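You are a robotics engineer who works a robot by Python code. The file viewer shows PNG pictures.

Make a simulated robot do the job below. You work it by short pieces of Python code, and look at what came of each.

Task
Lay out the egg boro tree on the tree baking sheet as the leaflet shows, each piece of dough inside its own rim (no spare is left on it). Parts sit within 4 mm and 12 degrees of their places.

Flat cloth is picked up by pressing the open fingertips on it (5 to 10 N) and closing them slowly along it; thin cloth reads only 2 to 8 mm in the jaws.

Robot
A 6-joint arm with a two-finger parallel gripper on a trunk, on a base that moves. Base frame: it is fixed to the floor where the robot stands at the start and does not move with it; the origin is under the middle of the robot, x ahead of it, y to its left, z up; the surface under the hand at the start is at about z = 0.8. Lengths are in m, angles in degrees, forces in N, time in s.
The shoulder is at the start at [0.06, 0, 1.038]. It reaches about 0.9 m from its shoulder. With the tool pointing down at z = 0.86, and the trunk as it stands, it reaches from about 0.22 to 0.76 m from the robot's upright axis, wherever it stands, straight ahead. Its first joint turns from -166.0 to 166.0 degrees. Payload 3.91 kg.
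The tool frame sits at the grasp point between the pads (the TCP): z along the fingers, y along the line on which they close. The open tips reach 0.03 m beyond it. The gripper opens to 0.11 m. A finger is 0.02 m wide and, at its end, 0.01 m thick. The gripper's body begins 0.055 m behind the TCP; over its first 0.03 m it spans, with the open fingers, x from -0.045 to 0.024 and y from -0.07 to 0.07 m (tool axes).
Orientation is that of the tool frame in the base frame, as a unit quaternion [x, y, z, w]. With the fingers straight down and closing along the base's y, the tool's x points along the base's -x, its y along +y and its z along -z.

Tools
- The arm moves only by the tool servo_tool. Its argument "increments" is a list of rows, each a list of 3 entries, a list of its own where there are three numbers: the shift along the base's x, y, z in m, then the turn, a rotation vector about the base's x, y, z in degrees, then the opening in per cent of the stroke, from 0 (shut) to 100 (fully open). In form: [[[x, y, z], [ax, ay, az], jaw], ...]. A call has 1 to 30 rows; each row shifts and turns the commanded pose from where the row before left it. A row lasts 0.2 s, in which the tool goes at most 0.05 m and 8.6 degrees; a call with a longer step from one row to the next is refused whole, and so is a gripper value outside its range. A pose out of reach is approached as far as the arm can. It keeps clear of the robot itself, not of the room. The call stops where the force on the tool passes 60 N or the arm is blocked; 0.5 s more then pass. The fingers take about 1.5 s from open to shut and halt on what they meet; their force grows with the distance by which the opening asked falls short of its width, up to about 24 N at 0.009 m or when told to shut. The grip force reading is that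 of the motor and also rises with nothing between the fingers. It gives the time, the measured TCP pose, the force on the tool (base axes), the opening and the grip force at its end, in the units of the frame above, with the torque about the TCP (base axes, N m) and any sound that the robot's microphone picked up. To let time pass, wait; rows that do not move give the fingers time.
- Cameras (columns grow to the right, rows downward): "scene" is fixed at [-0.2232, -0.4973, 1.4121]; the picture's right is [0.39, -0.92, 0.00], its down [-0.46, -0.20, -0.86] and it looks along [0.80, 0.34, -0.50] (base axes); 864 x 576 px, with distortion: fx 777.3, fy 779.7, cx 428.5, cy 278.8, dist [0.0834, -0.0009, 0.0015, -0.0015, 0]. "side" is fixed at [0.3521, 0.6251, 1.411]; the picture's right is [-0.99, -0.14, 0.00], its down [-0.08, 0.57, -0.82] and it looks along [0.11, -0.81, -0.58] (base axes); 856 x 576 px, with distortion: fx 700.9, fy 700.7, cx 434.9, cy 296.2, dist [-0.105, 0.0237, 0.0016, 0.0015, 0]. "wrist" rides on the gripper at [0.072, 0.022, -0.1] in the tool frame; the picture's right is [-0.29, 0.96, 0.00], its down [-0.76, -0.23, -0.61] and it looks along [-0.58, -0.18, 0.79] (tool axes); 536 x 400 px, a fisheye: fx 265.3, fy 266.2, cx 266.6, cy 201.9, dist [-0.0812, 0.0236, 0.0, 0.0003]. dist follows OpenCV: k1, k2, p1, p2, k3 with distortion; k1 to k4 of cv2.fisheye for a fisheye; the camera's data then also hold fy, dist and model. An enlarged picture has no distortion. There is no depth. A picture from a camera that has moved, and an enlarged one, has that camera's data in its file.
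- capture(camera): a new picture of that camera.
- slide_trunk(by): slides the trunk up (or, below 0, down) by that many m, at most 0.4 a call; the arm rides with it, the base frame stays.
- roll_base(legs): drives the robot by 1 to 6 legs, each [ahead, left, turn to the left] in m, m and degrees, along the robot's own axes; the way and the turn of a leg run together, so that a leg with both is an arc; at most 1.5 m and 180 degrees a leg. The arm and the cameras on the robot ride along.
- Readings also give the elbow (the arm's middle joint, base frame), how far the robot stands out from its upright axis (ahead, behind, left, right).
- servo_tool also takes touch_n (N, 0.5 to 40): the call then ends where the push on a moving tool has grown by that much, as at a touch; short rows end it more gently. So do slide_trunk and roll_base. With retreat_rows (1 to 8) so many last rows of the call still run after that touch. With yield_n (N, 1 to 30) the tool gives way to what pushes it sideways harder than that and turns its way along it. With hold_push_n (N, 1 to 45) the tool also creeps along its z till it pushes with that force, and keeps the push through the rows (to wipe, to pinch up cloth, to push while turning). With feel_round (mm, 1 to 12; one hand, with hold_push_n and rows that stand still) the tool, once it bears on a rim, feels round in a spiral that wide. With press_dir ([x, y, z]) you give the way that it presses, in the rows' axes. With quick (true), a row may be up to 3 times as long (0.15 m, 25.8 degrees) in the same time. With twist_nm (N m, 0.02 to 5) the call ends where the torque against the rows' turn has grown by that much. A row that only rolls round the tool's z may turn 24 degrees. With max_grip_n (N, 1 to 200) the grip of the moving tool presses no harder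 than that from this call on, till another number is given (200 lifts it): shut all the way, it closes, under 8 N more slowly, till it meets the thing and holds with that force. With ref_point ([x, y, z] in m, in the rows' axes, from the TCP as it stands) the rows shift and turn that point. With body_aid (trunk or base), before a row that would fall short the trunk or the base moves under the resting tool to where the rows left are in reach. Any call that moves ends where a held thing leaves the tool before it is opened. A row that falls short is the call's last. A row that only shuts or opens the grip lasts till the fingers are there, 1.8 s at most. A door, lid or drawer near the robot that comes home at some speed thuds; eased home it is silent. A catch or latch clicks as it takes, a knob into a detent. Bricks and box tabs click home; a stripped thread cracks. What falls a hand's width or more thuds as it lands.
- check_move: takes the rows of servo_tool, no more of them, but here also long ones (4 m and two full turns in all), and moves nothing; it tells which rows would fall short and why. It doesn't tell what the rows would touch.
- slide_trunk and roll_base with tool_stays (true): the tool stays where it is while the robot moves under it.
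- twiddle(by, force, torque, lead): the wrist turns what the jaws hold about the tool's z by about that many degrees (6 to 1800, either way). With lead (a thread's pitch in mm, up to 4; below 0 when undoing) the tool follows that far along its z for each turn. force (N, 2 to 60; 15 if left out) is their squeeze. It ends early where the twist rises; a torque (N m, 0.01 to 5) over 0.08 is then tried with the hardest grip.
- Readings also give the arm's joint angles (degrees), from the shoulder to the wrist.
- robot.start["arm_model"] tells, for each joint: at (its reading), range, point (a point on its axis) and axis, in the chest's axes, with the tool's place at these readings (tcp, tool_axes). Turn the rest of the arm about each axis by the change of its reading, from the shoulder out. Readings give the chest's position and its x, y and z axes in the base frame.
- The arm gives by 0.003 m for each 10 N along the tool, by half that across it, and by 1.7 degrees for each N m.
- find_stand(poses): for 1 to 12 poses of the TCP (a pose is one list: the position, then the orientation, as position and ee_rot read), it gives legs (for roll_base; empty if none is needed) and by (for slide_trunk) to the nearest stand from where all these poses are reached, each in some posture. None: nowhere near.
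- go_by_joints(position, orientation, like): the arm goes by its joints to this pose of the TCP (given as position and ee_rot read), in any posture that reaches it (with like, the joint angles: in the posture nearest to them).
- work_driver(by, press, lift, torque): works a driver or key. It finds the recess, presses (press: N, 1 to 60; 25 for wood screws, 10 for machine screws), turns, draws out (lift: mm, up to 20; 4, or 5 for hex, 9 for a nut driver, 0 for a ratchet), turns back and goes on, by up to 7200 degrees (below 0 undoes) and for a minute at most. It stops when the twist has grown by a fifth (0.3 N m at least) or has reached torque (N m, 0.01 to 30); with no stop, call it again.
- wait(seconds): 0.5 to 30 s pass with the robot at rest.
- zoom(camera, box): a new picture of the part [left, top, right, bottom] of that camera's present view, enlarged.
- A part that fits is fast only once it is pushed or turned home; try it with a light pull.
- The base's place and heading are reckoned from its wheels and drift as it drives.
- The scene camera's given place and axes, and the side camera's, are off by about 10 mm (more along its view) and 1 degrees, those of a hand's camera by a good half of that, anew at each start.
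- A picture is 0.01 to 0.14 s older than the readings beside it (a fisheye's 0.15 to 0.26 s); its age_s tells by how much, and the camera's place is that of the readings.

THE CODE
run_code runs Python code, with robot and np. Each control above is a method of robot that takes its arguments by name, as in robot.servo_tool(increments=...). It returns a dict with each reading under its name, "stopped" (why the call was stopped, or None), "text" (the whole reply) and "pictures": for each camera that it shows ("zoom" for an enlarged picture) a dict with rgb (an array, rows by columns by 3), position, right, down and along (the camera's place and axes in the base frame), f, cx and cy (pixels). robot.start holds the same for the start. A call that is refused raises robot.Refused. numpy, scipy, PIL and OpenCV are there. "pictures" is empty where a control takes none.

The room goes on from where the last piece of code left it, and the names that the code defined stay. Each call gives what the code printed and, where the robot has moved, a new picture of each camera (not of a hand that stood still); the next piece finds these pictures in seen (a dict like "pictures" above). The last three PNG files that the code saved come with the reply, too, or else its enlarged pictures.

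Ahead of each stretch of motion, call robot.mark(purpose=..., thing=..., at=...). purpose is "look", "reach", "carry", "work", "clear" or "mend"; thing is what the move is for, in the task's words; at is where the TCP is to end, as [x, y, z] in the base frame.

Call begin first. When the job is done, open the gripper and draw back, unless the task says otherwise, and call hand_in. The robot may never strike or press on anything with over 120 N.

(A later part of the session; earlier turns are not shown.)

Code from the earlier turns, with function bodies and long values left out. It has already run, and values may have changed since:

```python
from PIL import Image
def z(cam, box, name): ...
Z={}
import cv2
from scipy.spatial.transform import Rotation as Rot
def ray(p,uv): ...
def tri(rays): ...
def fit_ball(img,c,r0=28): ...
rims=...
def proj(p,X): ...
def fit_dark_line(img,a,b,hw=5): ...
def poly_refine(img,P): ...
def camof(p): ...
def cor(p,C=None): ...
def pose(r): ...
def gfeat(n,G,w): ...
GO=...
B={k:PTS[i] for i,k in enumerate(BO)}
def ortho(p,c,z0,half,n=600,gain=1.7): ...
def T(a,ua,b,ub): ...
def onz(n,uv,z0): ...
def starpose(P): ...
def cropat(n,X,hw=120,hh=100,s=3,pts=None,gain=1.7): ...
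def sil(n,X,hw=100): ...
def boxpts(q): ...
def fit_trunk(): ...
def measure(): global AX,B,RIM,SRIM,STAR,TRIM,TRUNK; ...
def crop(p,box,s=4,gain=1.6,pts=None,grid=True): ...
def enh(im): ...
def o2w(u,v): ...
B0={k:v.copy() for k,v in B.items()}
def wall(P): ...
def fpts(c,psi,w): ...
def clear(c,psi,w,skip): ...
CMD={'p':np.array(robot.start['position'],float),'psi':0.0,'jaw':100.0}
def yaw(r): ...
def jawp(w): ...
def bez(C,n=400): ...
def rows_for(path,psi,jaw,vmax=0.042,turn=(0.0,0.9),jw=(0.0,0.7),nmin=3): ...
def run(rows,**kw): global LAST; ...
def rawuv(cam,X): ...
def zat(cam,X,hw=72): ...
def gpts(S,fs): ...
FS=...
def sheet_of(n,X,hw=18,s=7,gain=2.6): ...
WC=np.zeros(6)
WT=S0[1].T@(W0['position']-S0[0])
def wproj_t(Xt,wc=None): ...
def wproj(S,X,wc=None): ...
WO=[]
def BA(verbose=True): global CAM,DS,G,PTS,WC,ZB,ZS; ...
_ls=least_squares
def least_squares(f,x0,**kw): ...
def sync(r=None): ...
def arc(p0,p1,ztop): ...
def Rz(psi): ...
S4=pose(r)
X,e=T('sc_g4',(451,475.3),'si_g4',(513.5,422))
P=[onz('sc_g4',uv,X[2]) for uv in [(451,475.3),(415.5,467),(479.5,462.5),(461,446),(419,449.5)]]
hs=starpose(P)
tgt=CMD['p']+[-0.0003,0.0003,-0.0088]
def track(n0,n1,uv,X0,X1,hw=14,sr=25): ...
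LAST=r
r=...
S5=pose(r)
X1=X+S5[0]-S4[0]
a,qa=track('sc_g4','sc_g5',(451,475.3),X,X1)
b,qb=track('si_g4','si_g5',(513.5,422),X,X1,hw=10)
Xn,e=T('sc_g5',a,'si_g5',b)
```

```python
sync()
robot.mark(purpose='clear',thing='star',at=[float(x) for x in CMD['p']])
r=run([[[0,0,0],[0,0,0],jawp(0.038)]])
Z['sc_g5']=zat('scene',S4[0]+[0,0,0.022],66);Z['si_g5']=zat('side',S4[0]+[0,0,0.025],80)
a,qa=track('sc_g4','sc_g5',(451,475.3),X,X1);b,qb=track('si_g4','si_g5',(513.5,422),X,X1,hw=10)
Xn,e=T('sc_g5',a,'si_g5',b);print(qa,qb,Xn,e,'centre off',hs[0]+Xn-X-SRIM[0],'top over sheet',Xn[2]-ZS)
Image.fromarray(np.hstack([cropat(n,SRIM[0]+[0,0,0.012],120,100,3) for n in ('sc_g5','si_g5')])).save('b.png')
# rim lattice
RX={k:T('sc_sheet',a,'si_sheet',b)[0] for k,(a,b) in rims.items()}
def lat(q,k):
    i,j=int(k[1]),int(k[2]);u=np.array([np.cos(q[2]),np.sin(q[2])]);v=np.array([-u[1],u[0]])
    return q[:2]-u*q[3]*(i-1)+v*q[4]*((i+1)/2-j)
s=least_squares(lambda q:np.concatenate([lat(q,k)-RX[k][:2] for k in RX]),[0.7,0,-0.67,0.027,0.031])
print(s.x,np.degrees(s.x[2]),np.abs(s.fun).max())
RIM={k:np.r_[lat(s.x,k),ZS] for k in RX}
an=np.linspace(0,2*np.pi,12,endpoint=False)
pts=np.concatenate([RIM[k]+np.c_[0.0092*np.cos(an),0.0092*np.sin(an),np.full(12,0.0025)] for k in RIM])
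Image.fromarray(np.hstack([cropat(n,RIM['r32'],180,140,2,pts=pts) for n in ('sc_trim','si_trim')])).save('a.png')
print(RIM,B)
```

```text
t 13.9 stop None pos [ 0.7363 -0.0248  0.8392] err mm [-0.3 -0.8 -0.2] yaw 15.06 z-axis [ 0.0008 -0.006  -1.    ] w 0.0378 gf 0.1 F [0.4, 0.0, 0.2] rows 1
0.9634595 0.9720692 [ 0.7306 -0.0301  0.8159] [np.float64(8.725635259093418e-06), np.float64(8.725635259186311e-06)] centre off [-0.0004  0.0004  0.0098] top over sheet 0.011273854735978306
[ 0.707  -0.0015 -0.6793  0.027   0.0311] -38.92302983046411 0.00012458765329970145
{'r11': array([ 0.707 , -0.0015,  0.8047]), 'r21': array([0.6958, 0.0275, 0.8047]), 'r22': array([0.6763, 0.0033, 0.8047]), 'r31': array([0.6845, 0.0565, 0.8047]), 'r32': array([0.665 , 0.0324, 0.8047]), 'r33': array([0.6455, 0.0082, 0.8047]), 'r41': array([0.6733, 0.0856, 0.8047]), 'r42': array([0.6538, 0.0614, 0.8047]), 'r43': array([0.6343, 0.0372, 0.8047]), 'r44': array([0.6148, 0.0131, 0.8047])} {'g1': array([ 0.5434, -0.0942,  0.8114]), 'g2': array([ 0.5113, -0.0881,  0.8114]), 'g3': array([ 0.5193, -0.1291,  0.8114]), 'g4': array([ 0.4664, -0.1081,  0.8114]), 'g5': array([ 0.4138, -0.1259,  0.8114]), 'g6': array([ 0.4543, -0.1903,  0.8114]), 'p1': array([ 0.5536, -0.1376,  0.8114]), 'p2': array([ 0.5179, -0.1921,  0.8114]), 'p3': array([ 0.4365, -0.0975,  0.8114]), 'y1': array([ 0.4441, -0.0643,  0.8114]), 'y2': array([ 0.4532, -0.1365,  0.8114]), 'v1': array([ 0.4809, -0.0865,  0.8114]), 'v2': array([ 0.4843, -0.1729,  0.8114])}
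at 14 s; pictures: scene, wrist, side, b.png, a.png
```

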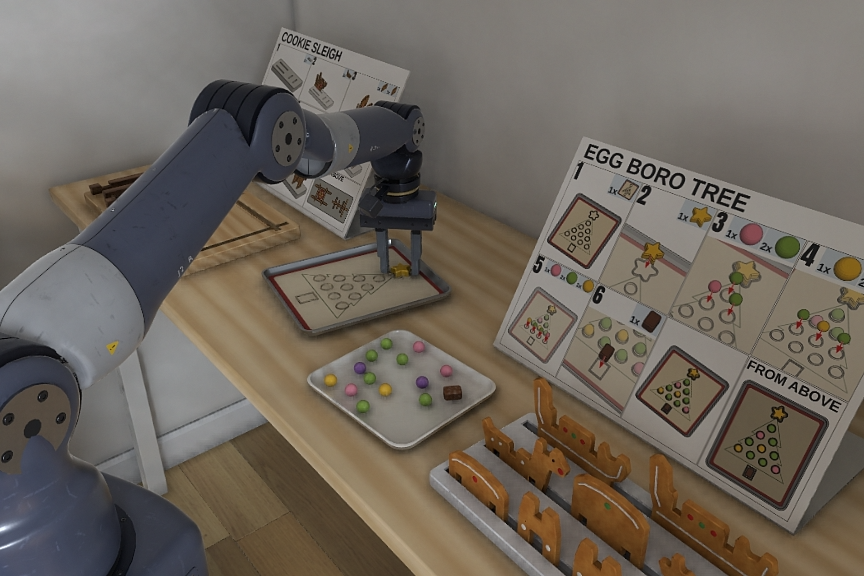

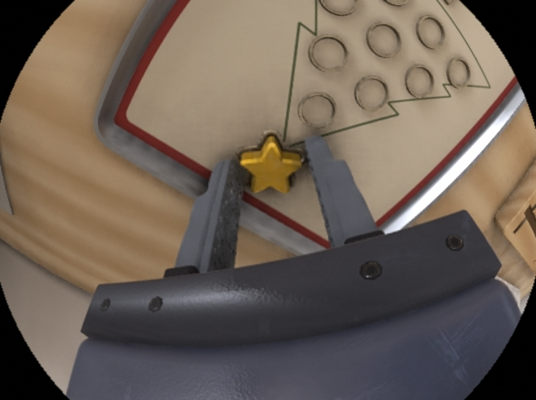

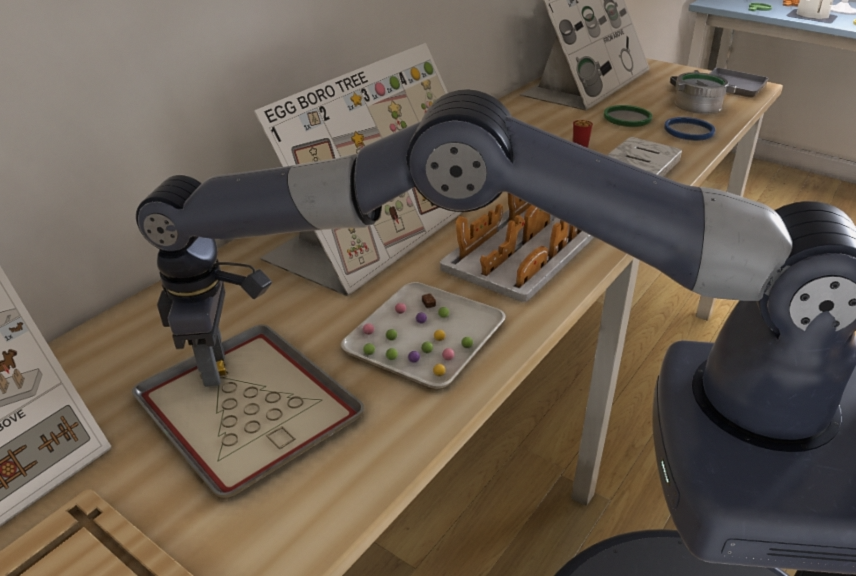

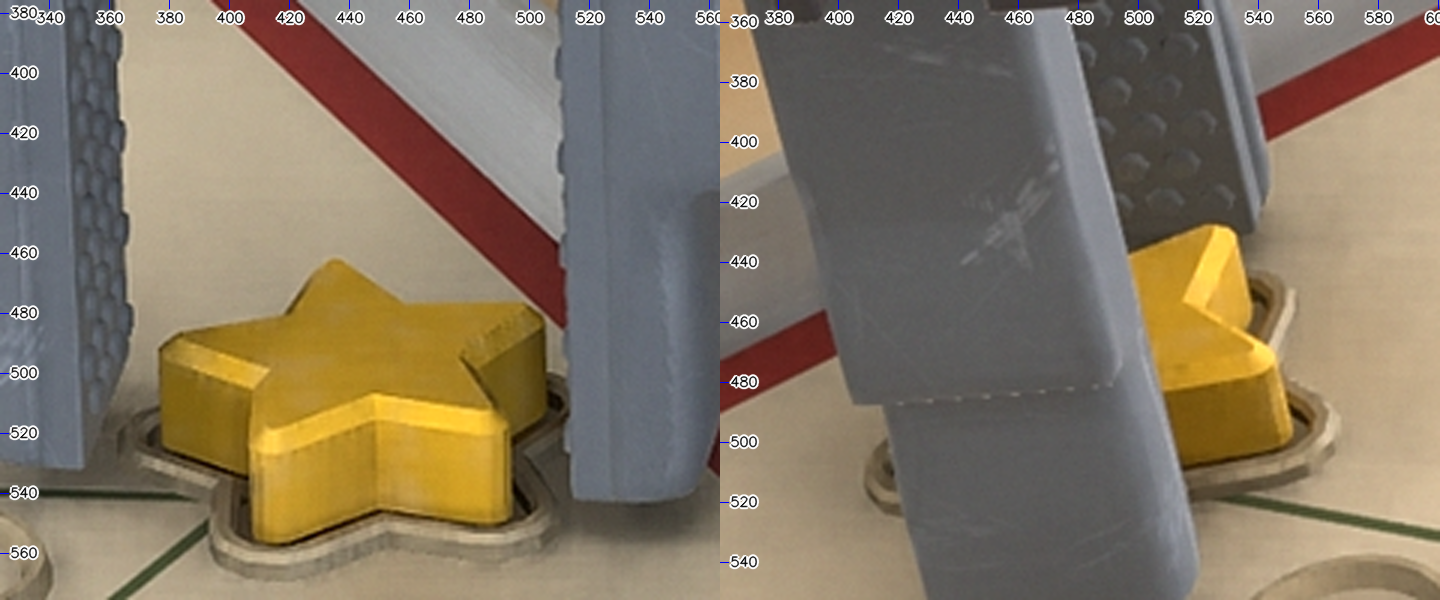

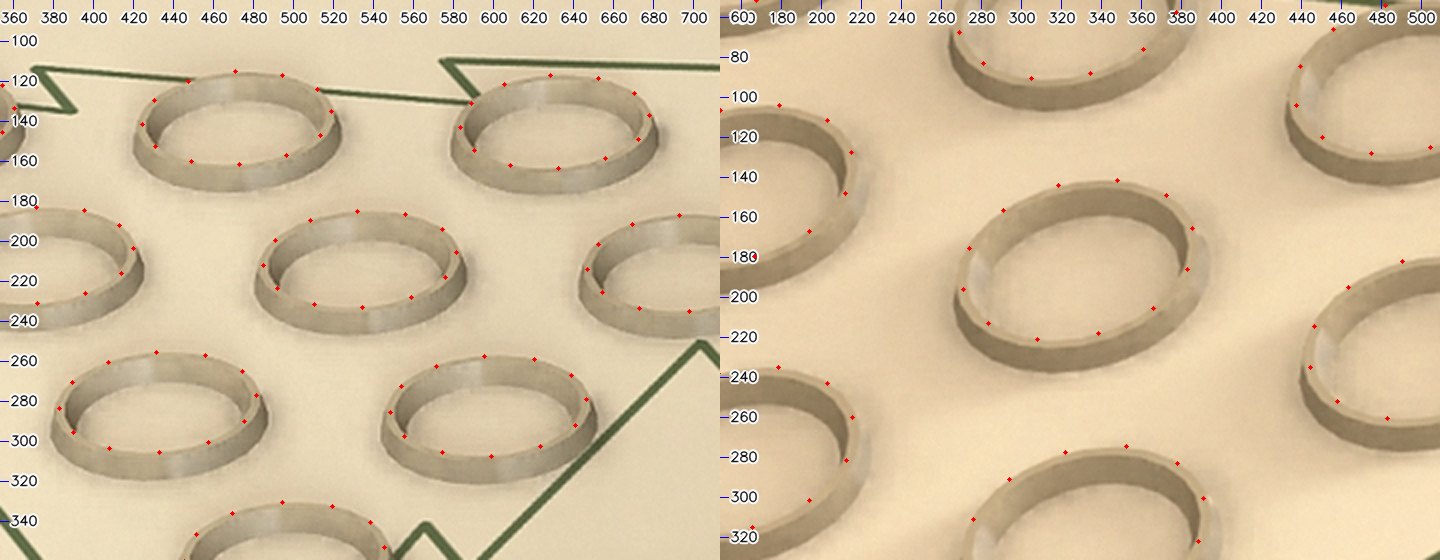

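```python
ORDER=[('g3','r11'),('p2','r21'),('g6','r22'),('g5','r31'),('y2','r32'),('g4','r33'),('g2','r42'),('g1','r43'),('p3','r44'),('y1','r41')]
STARP=np.concatenate([SRIM[0][:2]+0.0145*np.array([np.cos(np.radians(AX+72*k)),np.sin(np.radians(AX+72*k))])+0.0025*np.c_[np.cos(an),np.sin(an)] for k in range(5)])
def pclear(rim,psi,w,placed):
    P=fpts(RIM[rim],psi,w)
    d=[np.linalg.norm(P-RIM[k][:2],axis=1).min()-0.0078 for k in placed]+[np.linalg.norm(P[:,None]-STARP[None],axis=2).min()]
    return min(d)*1e3
ps=np.array([-45,-39,-31,-23,-15,-7,0,7,15,21,30,40,50,58,67,74,81])
print('         ',*['%5d'%p for p in ps])
gone=[];placed=[]
for b,rm in ORDER:
    gone.append(b)
    for dx in ((0,) if b not in('g1','g2','y1','g4') else (-0.002,0,0.002)):
        print(b,'%6.3f'%dx,*['%5.1f'%min(clear(B0[b]+dx*np.array([np.cos(np.radians(p)),np.sin(np.radians(p)),0]),p,0.0215,gone)) for p in ps])
    print('  ->',rm,' ',*['%5.1f'%pclear(rm,p,0.0205,placed) for p in ps]);placed.append(rm)
```

```text
-45   -39   -31   -23   -15    -7     0     7    15    21    30    40    50    58    67    74    81
g3  0.000  12.2  12.8  12.3  10.8  10.1  10.5  11.4  12.2  12.3  11.0   7.8   5.0   3.8   4.3   5.6   6.0   5.9
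  -> r11    13.8  14.9  13.4  11.5   9.2   6.4   4.2   3.1   3.9   4.6   5.3   3.3   3.9   3.2   4.0   5.3   4.7
p2  0.000   2.1   3.9   6.5   9.3   6.5   3.9   1.8   0.1  -1.6  -2.6  -3.7  -4.1  -3.9  -3.2  -1.9  -3.0  -3.7
  -> r21    10.7   9.2   6.8   4.0   1.6   0.4   0.6   1.6   2.4   2.6   2.2   0.9   0.4   1.8   4.6   7.0   9.1
g6  0.000   4.2   3.3   3.2   4.5   6.7   6.7   4.2   1.9   0.9   1.8   2.8   3.1   2.6   1.7   1.2   3.8   4.6
  -> r22     2.4   2.5   2.2   1.3   0.3   0.7   2.3   4.6   7.3   9.1   6.4   3.0   0.7   0.4   1.7   2.4   2.6
g5  0.000  -3.1  -1.3   1.3   4.1   1.3  -1.3  -3.4  -5.1  -6.8  -7.8  -8.8  -9.3  -9.1  -8.4  -7.1  -8.2  -8.9
  -> r31    10.7   9.2   6.8   4.0   1.6   0.4   0.6   1.6   2.4   2.6   2.2   0.9   0.4   1.8   4.6   7.0   9.1
y2  0.000   0.1   1.0   1.8   2.0   1.5   0.5  -0.3   0.3   2.4   4.4   7.5  10.2  10.8  11.4  13.3  13.7  12.2
  -> r32     2.4   2.5   2.2   1.3   0.3   0.4   0.6   1.6   2.4   2.6   2.2   0.9   0.4   0.4   1.7   2.4   2.6
g4 -0.002  -3.6  -3.3  -3.2  -3.6  -4.6  -3.8  -1.4   1.1   3.6   4.2   1.1  -0.7   0.4   1.7   2.3   2.4   1.9
g4  0.000  -3.6  -3.3  -3.2  -3.6  -4.6  -5.4  -3.4  -0.9   1.6   3.3   3.0   0.6   0.5   1.7   2.3   2.4   1.9
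g4  0.002  -3.6  -3.3  -3.2  -3.6  -4.6  -6.0  -5.4  -2.9  -0.4   1.3   3.4   2.1   1.0   1.7   2.3   2.4   1.9
  -> r33     2.4   2.5   2.2   1.3   0.3   0.7   2.3   4.6   7.3   9.1   6.4   3.0   0.7   0.4   1.7   2.4   2.6
g2 -0.002  -6.6  -6.1  -5.1  -3.7  -4.5  -5.0  -5.0  -4.8  -4.1  -3.2  -1.6   0.8  -1.0  -2.1  -0.8   0.3   0.9
g2  0.000  -5.8  -5.6  -4.8  -3.7  -4.8  -5.5  -5.8  -5.8  -5.3  -4.6  -3.2  -1.0   0.9  -0.9  -0.8   0.3   0.9
g2  0.002  -5.1  -5.0  -4.5  -3.6  -5.0  -6.1  -6.6  -6.8  -6.5  -6.0  -4.8  -2.8  -0.1   0.6  -0.4   0.3   0.9
  -> r42     7.4   9.2   6.8   4.0   1.6   0.4   0.6   1.6   2.4   2.6   2.2   0.9   0.4   0.4   1.7   2.4   2.6
g1 -0.002 -13.3 -12.9 -11.9 -10.4 -11.3 -11.8 -11.8 -11.6 -10.8 -10.0  -8.4  -6.0  -3.1  -0.5   2.8   0.4  -2.0
g1  0.000 -12.6 -12.3 -11.6 -10.4 -11.5 -12.3 -12.6 -12.5 -12.1 -11.4 -10.0  -7.8  -5.0  -2.4   0.8  -1.6  -3.9
g1  0.002 -11.8 -11.8 -11.3 -10.4 -11.8 -12.8 -13.4 -13.5 -13.3 -12.8 -11.6  -9.5  -6.9  -4.4  -1.2  -3.6  -5.8
  -> r43     2.4   2.5   2.2   1.3   0.3   0.4   0.6   1.6   2.4   2.6   2.2   0.9   0.4   0.4   1.7   2.4   2.6
p3  0.000   3.1   2.5   3.1   4.2   4.8   4.6   3.9   2.9   2.6   1.8   0.7   0.2   0.5   1.2   2.5   1.4   0.7
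  -> r44     2.4   2.5   2.2   1.3   0.3   0.7   2.3   4.6   7.3   9.1   6.4   3.0   0.7   0.4   1.7   2.4   2.6
y1 -0.002  -2.4  -1.9  -0.9   0.5  -0.3  -0.8  -1.6  -3.3  -4.8  -5.7  -6.5  -6.7  -6.1  -5.2  -3.5  -4.4  -4.9
y1  0.000  -1.6  -1.3  -0.6   0.6  -0.6  -1.3  -1.6  -1.6  -3.3  -4.3  -5.3  -5.8  -5.5  -4.8  -3.5  -4.6  -5.3
y1  0.002  -0.8  -0.8  -0.3   0.6  -0.8  -1.9  -2.4  -2.6  -2.3  -2.8  -4.1  -4.9  -5.0  -4.5  -3.5  -4.9  -5.8
  -> r41     2.4   2.5   2.2   1.3   0.3   0.4   0.6   1.6   2.4   2.6   2.2   0.9   0.4   1.8   4.6   7.0   9.1
at 14 s; pictures: none, as the robot has not moved
```

```python
RB=0.00778
def cmask(rgb,col):
    im=cv2.GaussianBlur(rgb.astype(np.float32),(0,0),0.7);r,g,b=im[...,0],im[...,1],im[...,2];s=r+g+b+3
    if col=='g': return ((g-r)/s>0.025)&((g-b)/s>0.15)
    if col=='p': return ((r-g)/s>0.14)&((g-b)/s<0.03)&(b/s>0.2)
    if col=='y': return ((g-b)/s>0.21)&(r>g)
    if col=='v': return ((b-g)/s>0.1)
def ball_dir(p,col,X0,sr=0.005):
    q=cor(p);o=q['position'];D=np.linalg.norm(X0-o);d=(X0-o)/D
    e1=np.cross(d,[0,0,1]);e1/=np.linalg.norm(e1);e2=np.cross(d,e1)
    m=cv2.morphologyEx(cmask(p['rgb'],col).astype(np.uint8),cv2.MORPH_OPEN,np.ones((3,3),np.uint8))
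    m=cv2.resize(cv2.GaussianBlur(m.astype(np.float32),(0,0),0.8),None,fx=3,fy=3,interpolation=cv2.INTER_LINEAR)>0.45
    cs,_=cv2.findContours(m.astype(np.uint8),cv2.RETR_EXTERNAL,cv2.CHAIN_APPROX_NONE)
    out=[]
    for c in cs:
        uv=(c[::2,0]+0.5)/3-0.5
        R=q['along']+np.outer((uv[:,0]-q['cx'])/q['f'],q['right'])+np.outer((uv[:,1]-q['cy'])/q['f'],q['down'])
        P=np.c_[R@e1,R@e2]/(R@d)[:,None]*D
        if np.linalg.norm(P,axis=1).min()<RB*1.1: out.append(P[np.linalg.norm(P,axis=1)<RB+sr])
    if not out: return None
    P=np.concatenate(out)
    g=np.arange(-sr,sr,0.0002);C=np.array(np.meshgrid(g,g)).reshape(2,-1).T
    dd=np.linalg.norm(P[None]-C[:,None],axis=2)-RB
    c=C[(np.exp(-(dd/0.00025)**2).sum(1)-0.5*(dd>0.0006).sum(1)).argmax()]
    for _ in range(2):
        I=P[np.abs(np.linalg.norm(P-c,axis=1)-RB)<0.0004]
        if len(I)<8: return None
        c=_ls(lambda x:np.linalg.norm(I-x,axis=1)-RB,c,x_scale=1e-3).x
    a=np.unique((np.degrees(np.arctan2(*(I-c).T))//10));n=(I-c)/RB
    return dict(E=np.array([e1,e2]),c=c,H=n.T@n/len(n)*len(a)/0.0004**2,arc=len(a)*10)
def ball_loc(col,X0,sig=0.002,show=None):
    X0=np.array(X0,float);A=np.eye(3)/sig**2;b=np.zeros(3);arcs=[];pics=[]
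    for cam in ('scene','side'):
        p=zat(cam,X0+[0,0,0.01],66);pics.append(p);m=ball_dir(p,col,X0)
        arcs.append(0 if m is None else m['arc'])
        if m is not None and m['arc']>=60: A+=m['E'].T@m['H']@m['E'];b+=m['E'].T@m['H']@m['c']
    X=X0+np.linalg.solve(A,b)
    if show:
        ims=[]
        for p in pics:
            d=X-cor(p)['position'];d/=np.linalg.norm(d);e1=np.cross(d,[0,0,1]);e1/=np.linalg.norm(e1);e2=np.cross(d,e1)
            ims.append(cropat(p,X,130,95,2,pts=X+RB*(np.outer(np.cos(an),e1)+np.outer(np.sin(an),e2))))
        Image.fromarray(np.hstack(ims)).save(show)
    return X,arcs
for k in B:
    X_,a_=ball_loc(k[0],B[k]);print(k,np.round((X_-B[k])*1e3,2),a_)
ZG=0.8383
def hover(b,psi,w,off=(0,0),thing=None,ztop=0.895):
    global GT
    sync();GT=B[b]+Rot.from_euler('z',psi,degrees=True).apply([off[0],off[1],0]);GT[2]=ZG
    robot.mark(purpose='reach',thing=thing or {'g':'green','p':'pink','y':'yellow'}[b[0]]+' dough ball',at=[float(x) for x in GT])
    return run(rows_for(arc(CMD['p'],GT+[0,0,0.017],ztop),psi,jawp(w),vmax=0.04,turn=(0.1,0.9),jw=(0.1,0.3)))
def descend(psi):
    sync()
    return run(rows_for(bez([CMD['p'],GT+[0,0,0.014],GT+[0,0,0.010],GT]),psi,CMD['jaw'],vmax=0.007),touch_n=4)
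r=hover('g3',0,0.024)
```

```text
g1 [ 0.04  0.04 -0.07] [360, 360]
g2 [ 0.04 -0.02 -0.19] [360, 360]
g3 [ 0.02  0.04 -0.08] [360, 360]
g4 [ 0.01 -0.1  -0.09] [360, 360]
g5 [ 0.03 -0.09 -0.05] [360, 360]
g6 [0. 0. 0.] [360, 360]
p1 [ 0.06  0.06 -0.1 ] [360, 360]
p2 [0. 0. 0.] [360, 360]
p3 [0. 0. 0.] [360, 350]
y1 [ 0.01 -0.03  0.05] [360, 300]
y2 [-0.04 -0.05  0.07] [360, 260]
v1 [0. 0. 0.] [360, 350]
v2 [-0.03  0.02 -0.04] [360, 350]
t 16.6 stop None pos [ 0.5178 -0.1296  0.8551] err mm [-1.5 -0.5 -0.2] yaw 0.23 z-axis [ 0.  0. -1.] w 0.0232 gf 0.1 F [-0.3, -0.2, -0.4] rows 12
at 17 s; pictures: scene, wrist, side, 091_zoom.png, 092_zoom.png, 093_zoom.png
```

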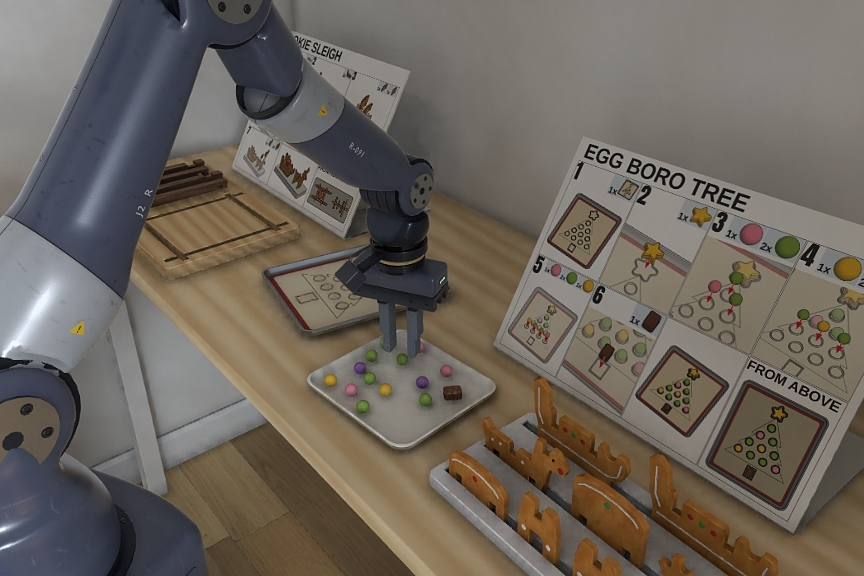

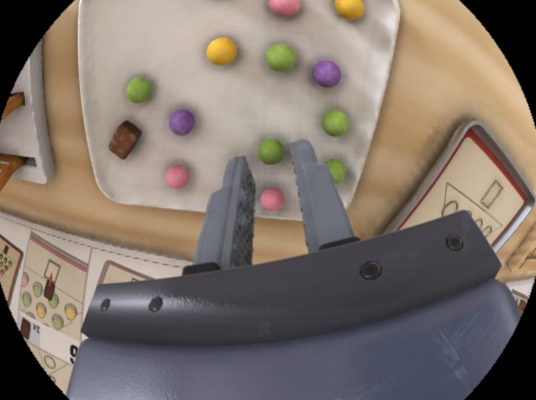

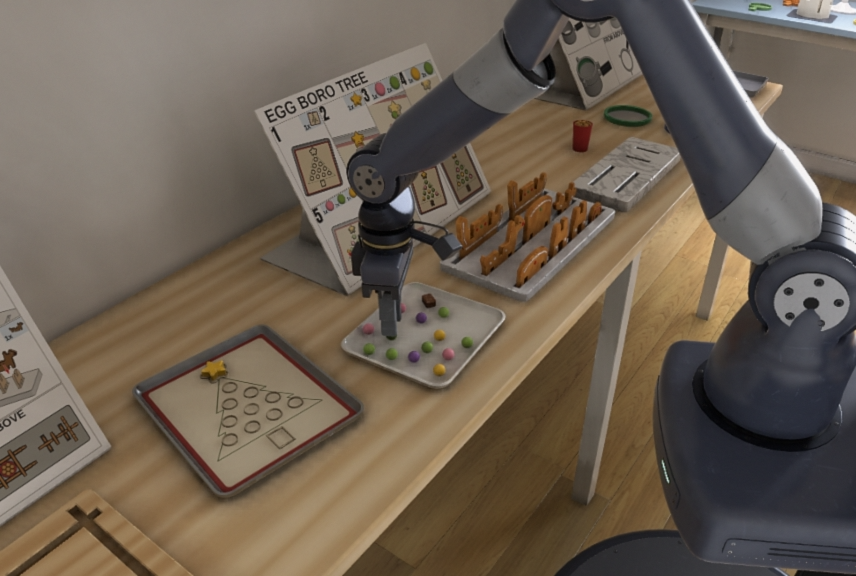

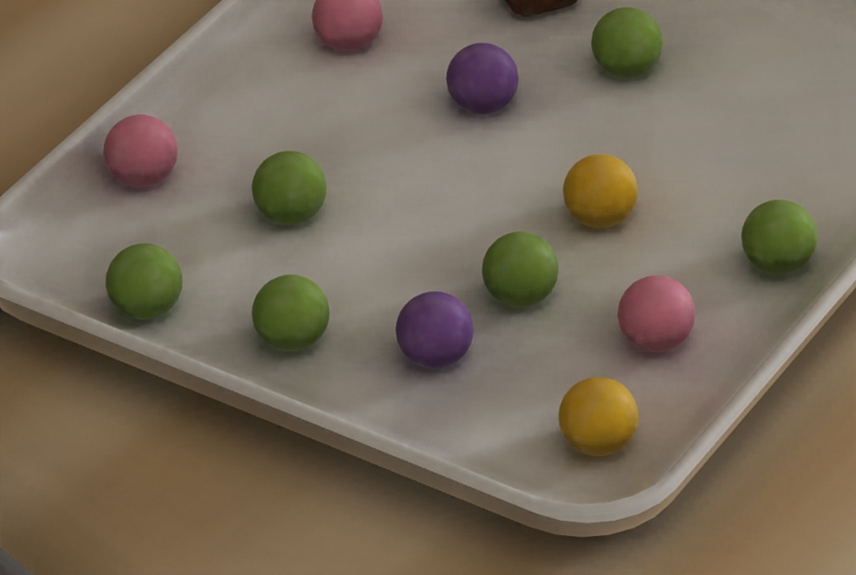

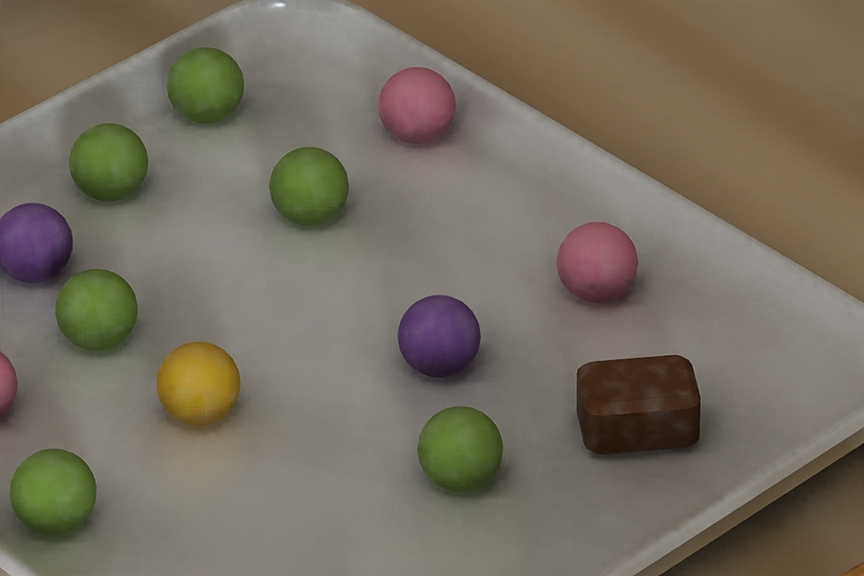

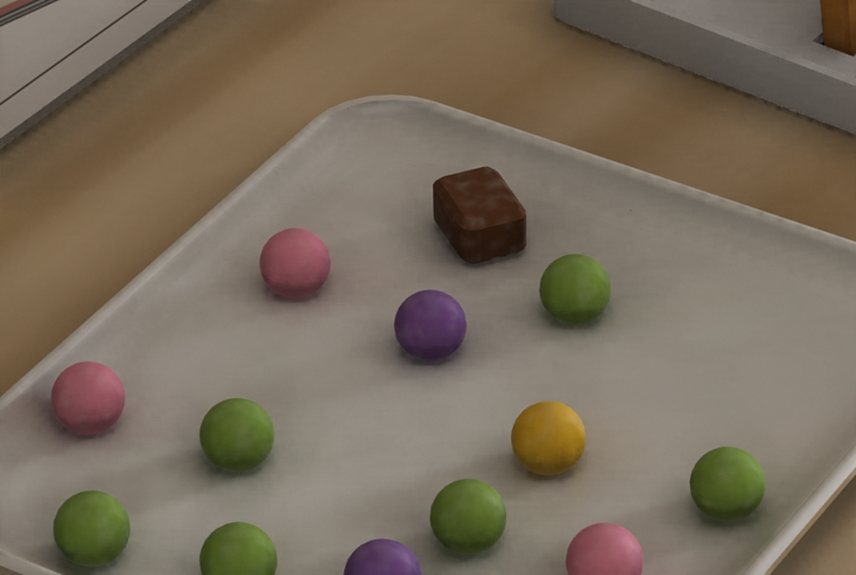

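```python
_ls0=_ls
def _ls(f,x0,**kw):
    x0=np.array(x0,float)
    if len(x0)==2: return _ls0(f,x0+5e-5,**kw)
    return _ls0(f,x0,**kw)
def wloc(known):
    W=robot.capture(camera='wrist')['pictures']['wrist'];S=pose(LAST);obs=[]
    for k,X in known.items():
        uv=wproj(S,X)[0];Xt=(X-S[0])@S[1];r0=265*RB/np.linalg.norm(Xt-WT-WC[:3])
        if not(20<uv[0]<516 and 18<uv[1]<225): continue
        m=cmask(W['rgb'],k[0]);yy,xx=np.mgrid[:400,:536];d=np.hypot(xx-uv[0],yy-uv[1])
        if (m&(d<r0+4)).sum()<0.85*np.pi*r0**2: continue
        c,rr=fit_ball(W['rgb'],uv,r0)
        if abs(rr-r0)<1: obs.append((X,c))
    def f(x):
        S_=(S[0]+x[:3]*1e-3,Rot.from_rotvec(np.radians(x[3:])).as_matrix()@S[1])
        return np.r_[np.concatenate([(wproj(S_,X)[0]-c)/0.4 for X,c in obs]) if obs else [],x[:3]/1.0,x[3:]/0.2]
    s=_ls0(f,np.full(6,0.01));print('wrist fix mm/deg',s.x.round(2),'n',len(obs),'rms',np.sqrt(np.mean(s.fun**2)).round(2))
    return s.x[:3]*1e-3
TRAY=dict(B)
wloc(TRAY)
Z['si_s']=zat('side',SRIM[0],60)
top=np.array([SRIM[0][0]-0.0004,SRIM[0][1]+0.0004,ZS+0.0112])
pts=top+0.008*np.array([[np.cos(np.radians(AX+36+72*k)),np.sin(np.radians(AX+36+72*k)),0] for k in range(5)])
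Image.fromarray(cropat('si_s',SRIM[0]+[0,0,0.005],130,100,4,pts=pts)).save('a.png')
r=descend(0);wloc(TRAY)
def show_tips(name='b.png'):
    S=pose(LAST);c=S[0]+S[1]@[0,0,0.025]
    Image.fromarray(np.hstack([cropat(zat(cam,c,66),c,130,95,2,pts=gpts(S,FS[:4])) for cam in ('scene','side')])).save(name)
show_tips()
```

```text
wrist fix mm/deg [0.9  1.03 2.87 0.   0.01 0.01] n 5 rms 0.9
t 17.7 stop None pos [ 0.5193 -0.1284  0.8379] err mm [ 0.   0.7 -0.4] yaw 0.23 z-axis [ 0.  0. -1.] w 0.0232 gf 0.0 F [0.5, 0.2, -0.4] rows 4
wrist fix mm/deg [ 1.21 -0.22  2.7   0.01 -0.04  0.01] n 5 rms 0.81
at 18 s; pictures: scene, wrist, side, a.png, b.png
```

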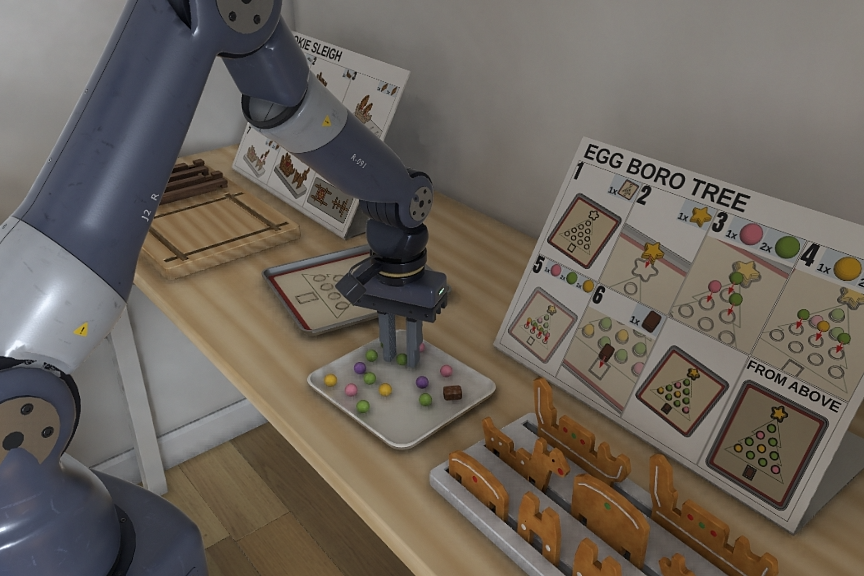

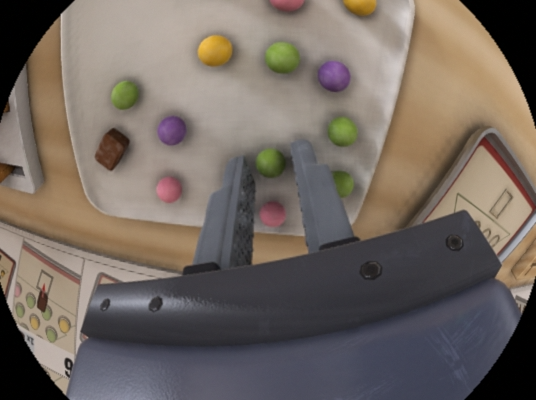

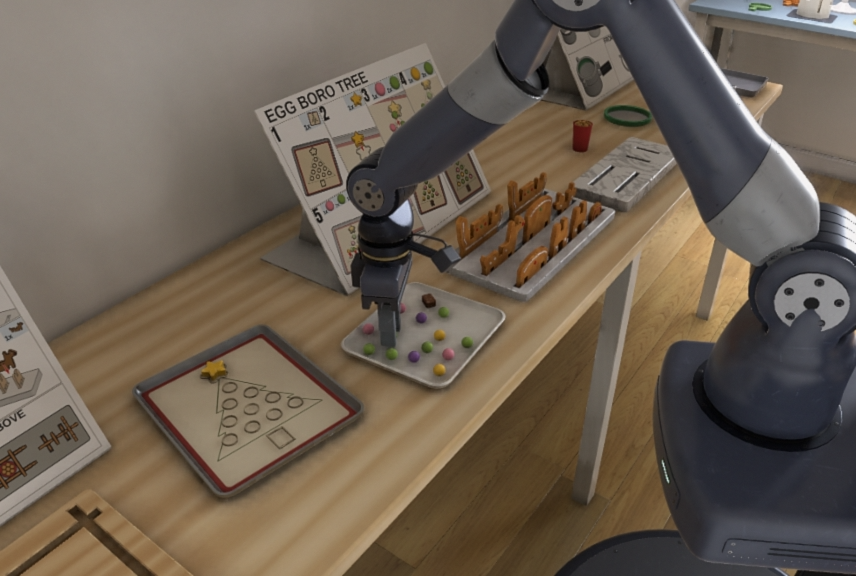

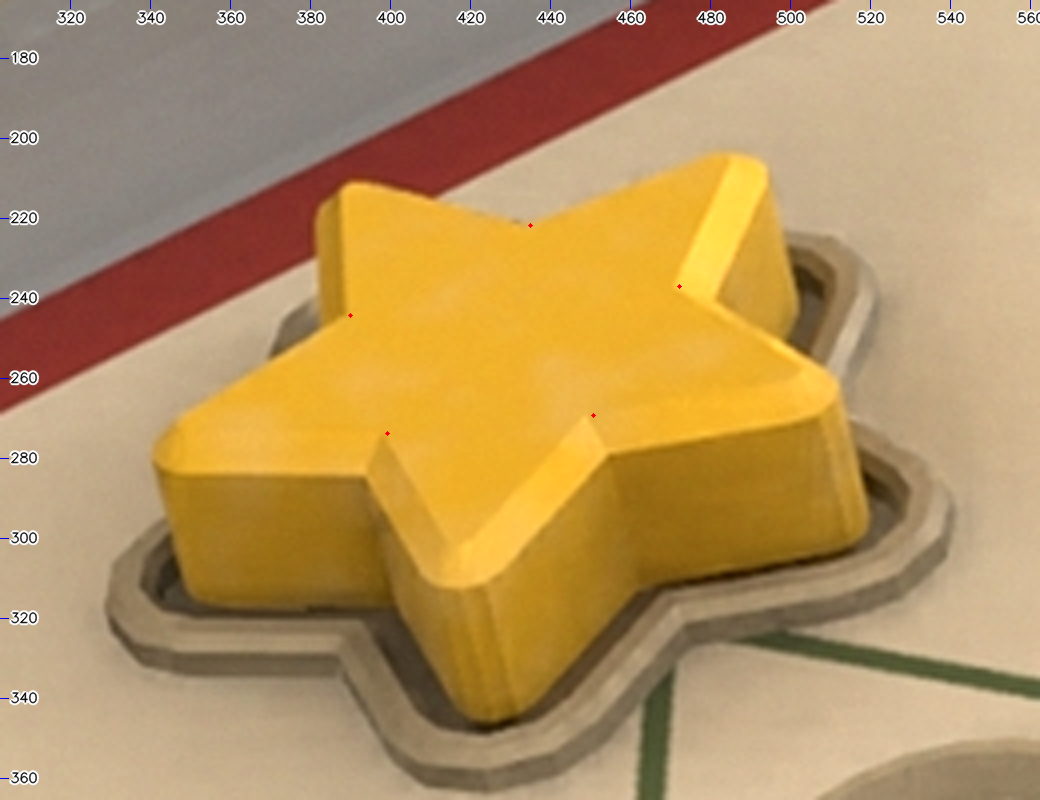

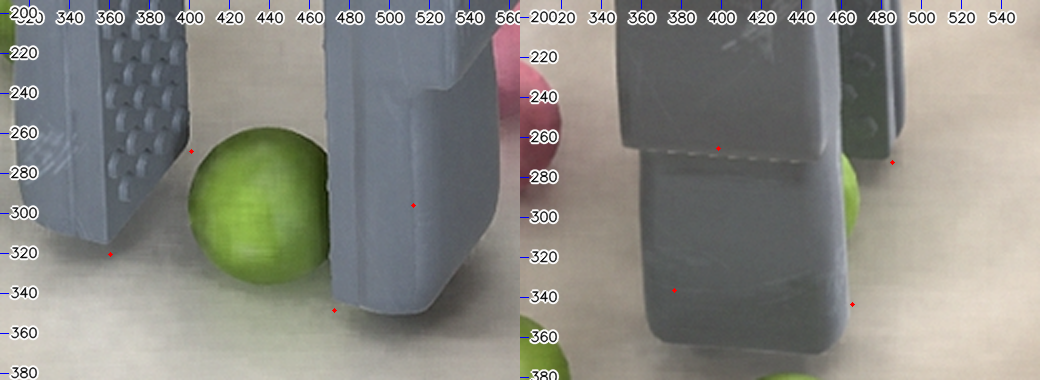

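```python
def grip():
    sync();return run([[[0,0,0],[0,0,0],0.0]],max_grip_n=4)
r=grip()
X_,a_=ball_loc('g',B['g3'],show='a.png');S=pose(r);print((X_-B['g3'])*1e3,a_,'in tool',(X_-S[0])@S[1])
```

```text
t 18.7 stop None pos [ 0.5198 -0.1277  0.8383] err mm [0.5 0.7 0.4] yaw 0.23 z-axis [-0.002 -0.    -1.   ] w 0.0153 gf 4.2 F [-0.2, 0.1, -0.1] rows 1
[-0.3556  0.557  -0.107 ] [240, 50] in tool [ 0.0008 -0.0008  0.027 ]
at 19 s; pictures: scene, wrist, side, a.png
```

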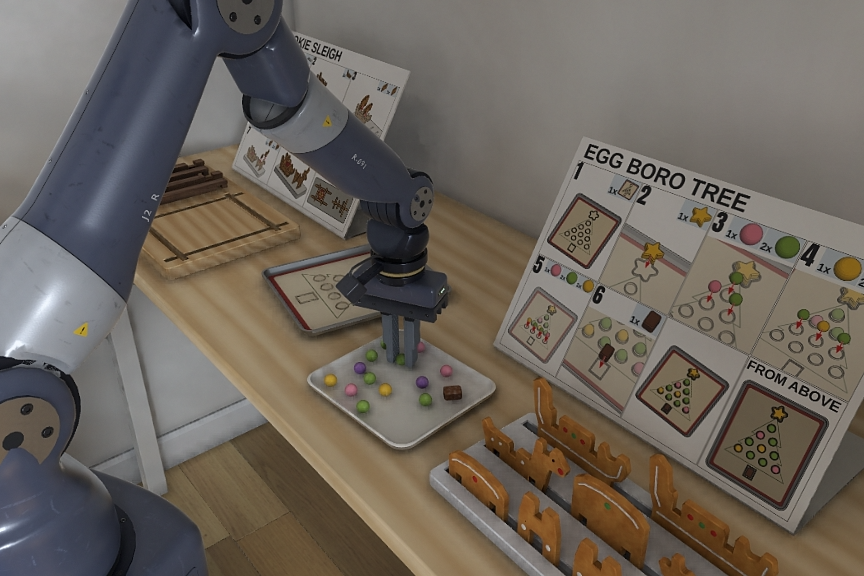

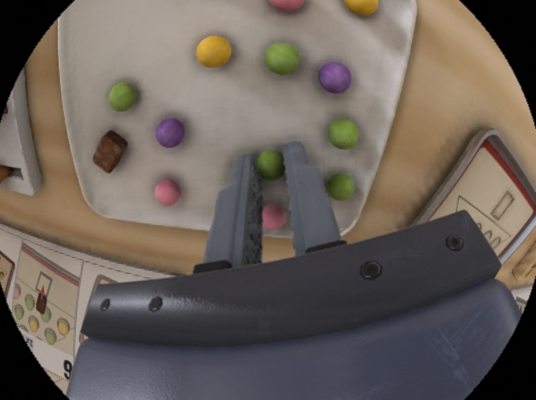

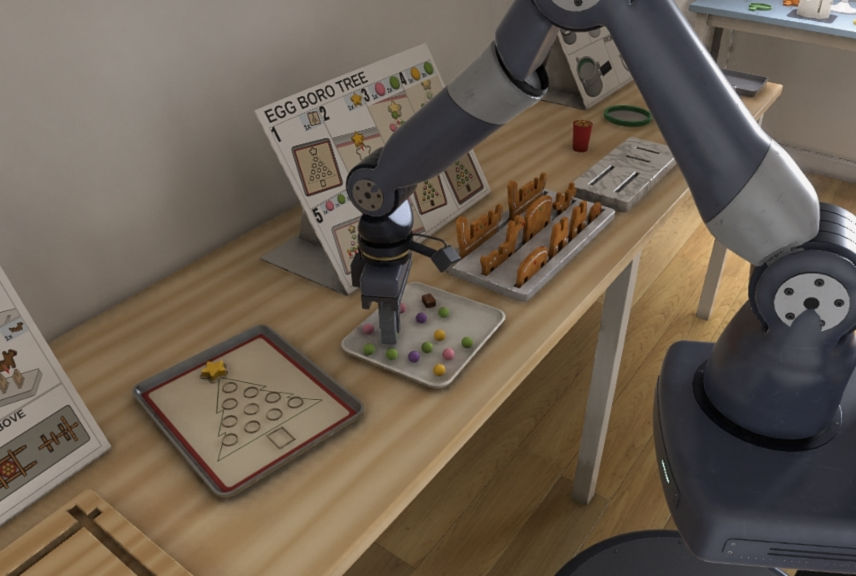

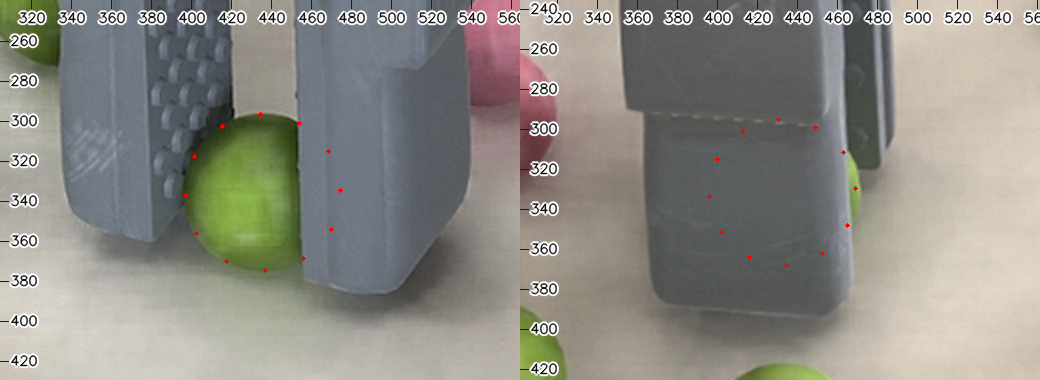

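```python
CP=np.array([0.5199,-0.1285,0.8385])
_run=run
def run(rows,**kw):
    global CP
    r=_run(rows,**kw);CP=CP+np.sum([x[0] for x in rows],0)
    if r['stopped']: CP=np.array(r['position'],float);print(r['text'])
    print('   vs commanded',np.round((np.array(r['position'])-CP)*1e3,1));return r
def sync(r=None):
    CMD['p']=0.6*CP+0.4*np.array(LAST['position'],float);CMD['psi']=yaw(LAST)
ZP=ZS+0.0063
def carry(b,rm,psi,ztop=0.893):
    global HT,PT
    S=pose(LAST);HT=(B[b]-S[0])@S[1];HT[1]=0;TRAY.pop(b,None);sync()
    PT=np.r_[RIM[rm][:2],ZP]-Rz(psi)@HT
    robot.mark(purpose='carry',thing={'g':'green','p':'pink','y':'yellow'}[b[0]]+' dough ball',at=[float(x) for x in PT])
    r=run(rows_for(arc(CMD['p'],PT+[0,0,0.016],ztop),psi,0.0,vmax=0.038,turn=(0.1,0.9)))
    return held(b,rm,'a.png')
def held(b,rm,show=None):
    S=pose(LAST);X0=S[0]+S[1]@HT
    X_,a_=ball_loc(b[0],X0,sig=0.0008,show=show)
    print('ball vs reading',np.round((X_-X0)*1e3,2),a_,'vs place',np.round((X_-np.r_[RIM[rm][:2],ZP])*1e3,2));return X_
HB=carry('g3','r11',-18)
```

```text
t 21.9 stop None pos [ 0.707  -0.0017  0.8549] err mm [-0.5 -0.   1.1] yaw -17.95 z-axis [ 0.  0. -1.] w 0.0153 gf 4.1 F [-1.0, 0.4, 0.4] rows 12
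   vs commanded [-0.5  0.3  1. ]
ball vs reading [-0.18 -0.14 -0.51] [180, 200] vs place [-0.64 -0.16 16.54]
at 22 s; pictures: scene, wrist, side, a.png
```

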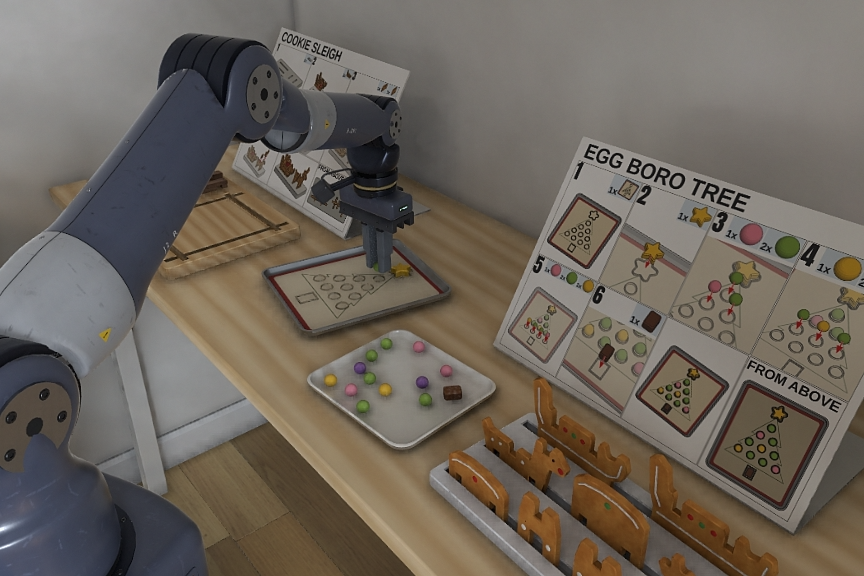

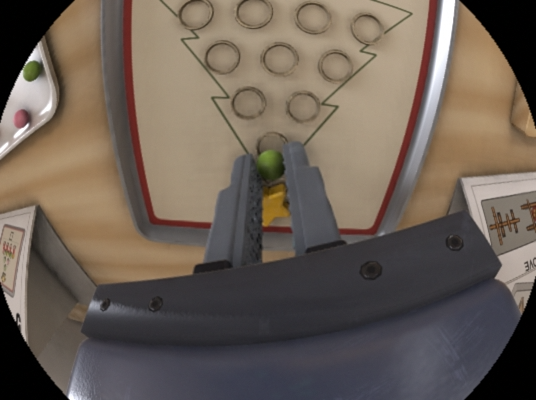

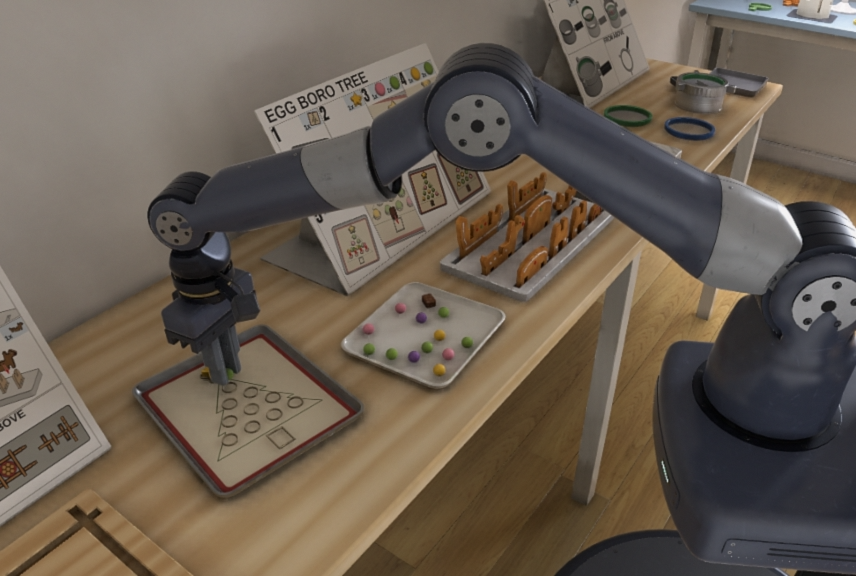

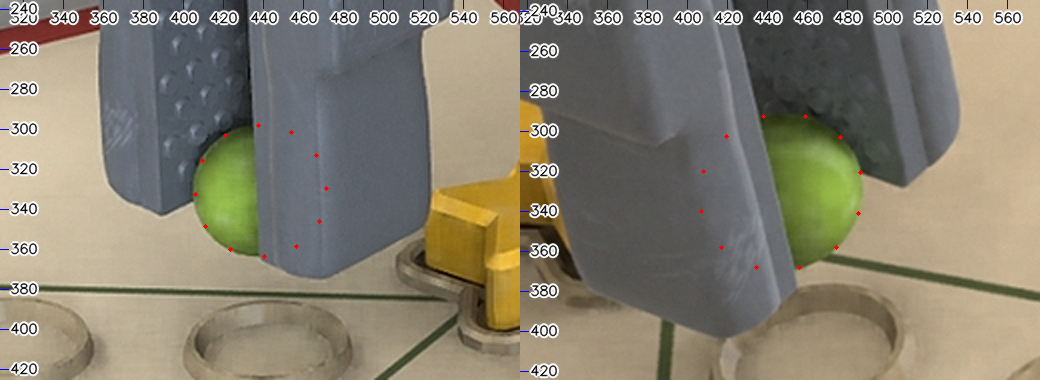

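```python
def lower(b,rm,HB,dz=0.0002):
    S=pose(LAST);sync()
    tgt=np.r_[RIM[rm][:2],ZP+dz]-(HB-S[0])
    assert np.linalg.norm(tgt-PT)<0.003,(tgt,PT)
    r=run(rows_for(bez([CMD['p'],tgt+[0,0,0.013],tgt+[0,0,0.009],tgt]),CMD['psi'],0.0,vmax=0.007),touch_n=3)
    return held(b,rm,'b.png')
def release(b,w=0.0205):
    sync();robot.mark(purpose='clear',thing={'g':'green','p':'pink','y':'yellow'}[b[0]]+' dough ball',at=[float(x) for x in CMD['p']])
    return run([[[0,0,0],[0,0,0],jawp(w)]])
HB=lower('g3','r11',HB)
d=HB-np.r_[RIM['r11'][:2],ZP]
if np.linalg.norm(d[:2])<0.0014 and d[2]<0.0015:
    release('g3',0.023);held('g3','r11','c.png')
```

```text
t 23.1 stop None pos [ 0.708  -0.0024  0.8373] err mm [ 0.4 -0.9 -1.3] yaw -17.95 z-axis [ 0.  0. -1.] w 0.0153 gf 4.6 F [1.1, -0.2, 0.6] rows 4
   vs commanded [ 0.2 -0.7 -0.9]
ball vs reading [-0.27  0.69  0.45] [180, 200] vs place [ 0.27 -0.03 -0.1 ]
t 23.6 stop None pos [ 0.708  -0.0024  0.8373] err mm [ 0.1 -0.4 -0.5] yaw -17.95 z-axis [-0.002   0.0003 -1.    ] w 0.0228 gf 0.0 F [-0.8, -1.0, -0.5] rows 1
   vs commanded [ 0.2 -0.7 -0.9]
ball vs reading [-0.29  0.69  0.35] [220, 240] vs place [ 0.19 -0.02 -0.2 ]
at 24 s; pictures: scene, wrist, side, b.png, c.png
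```

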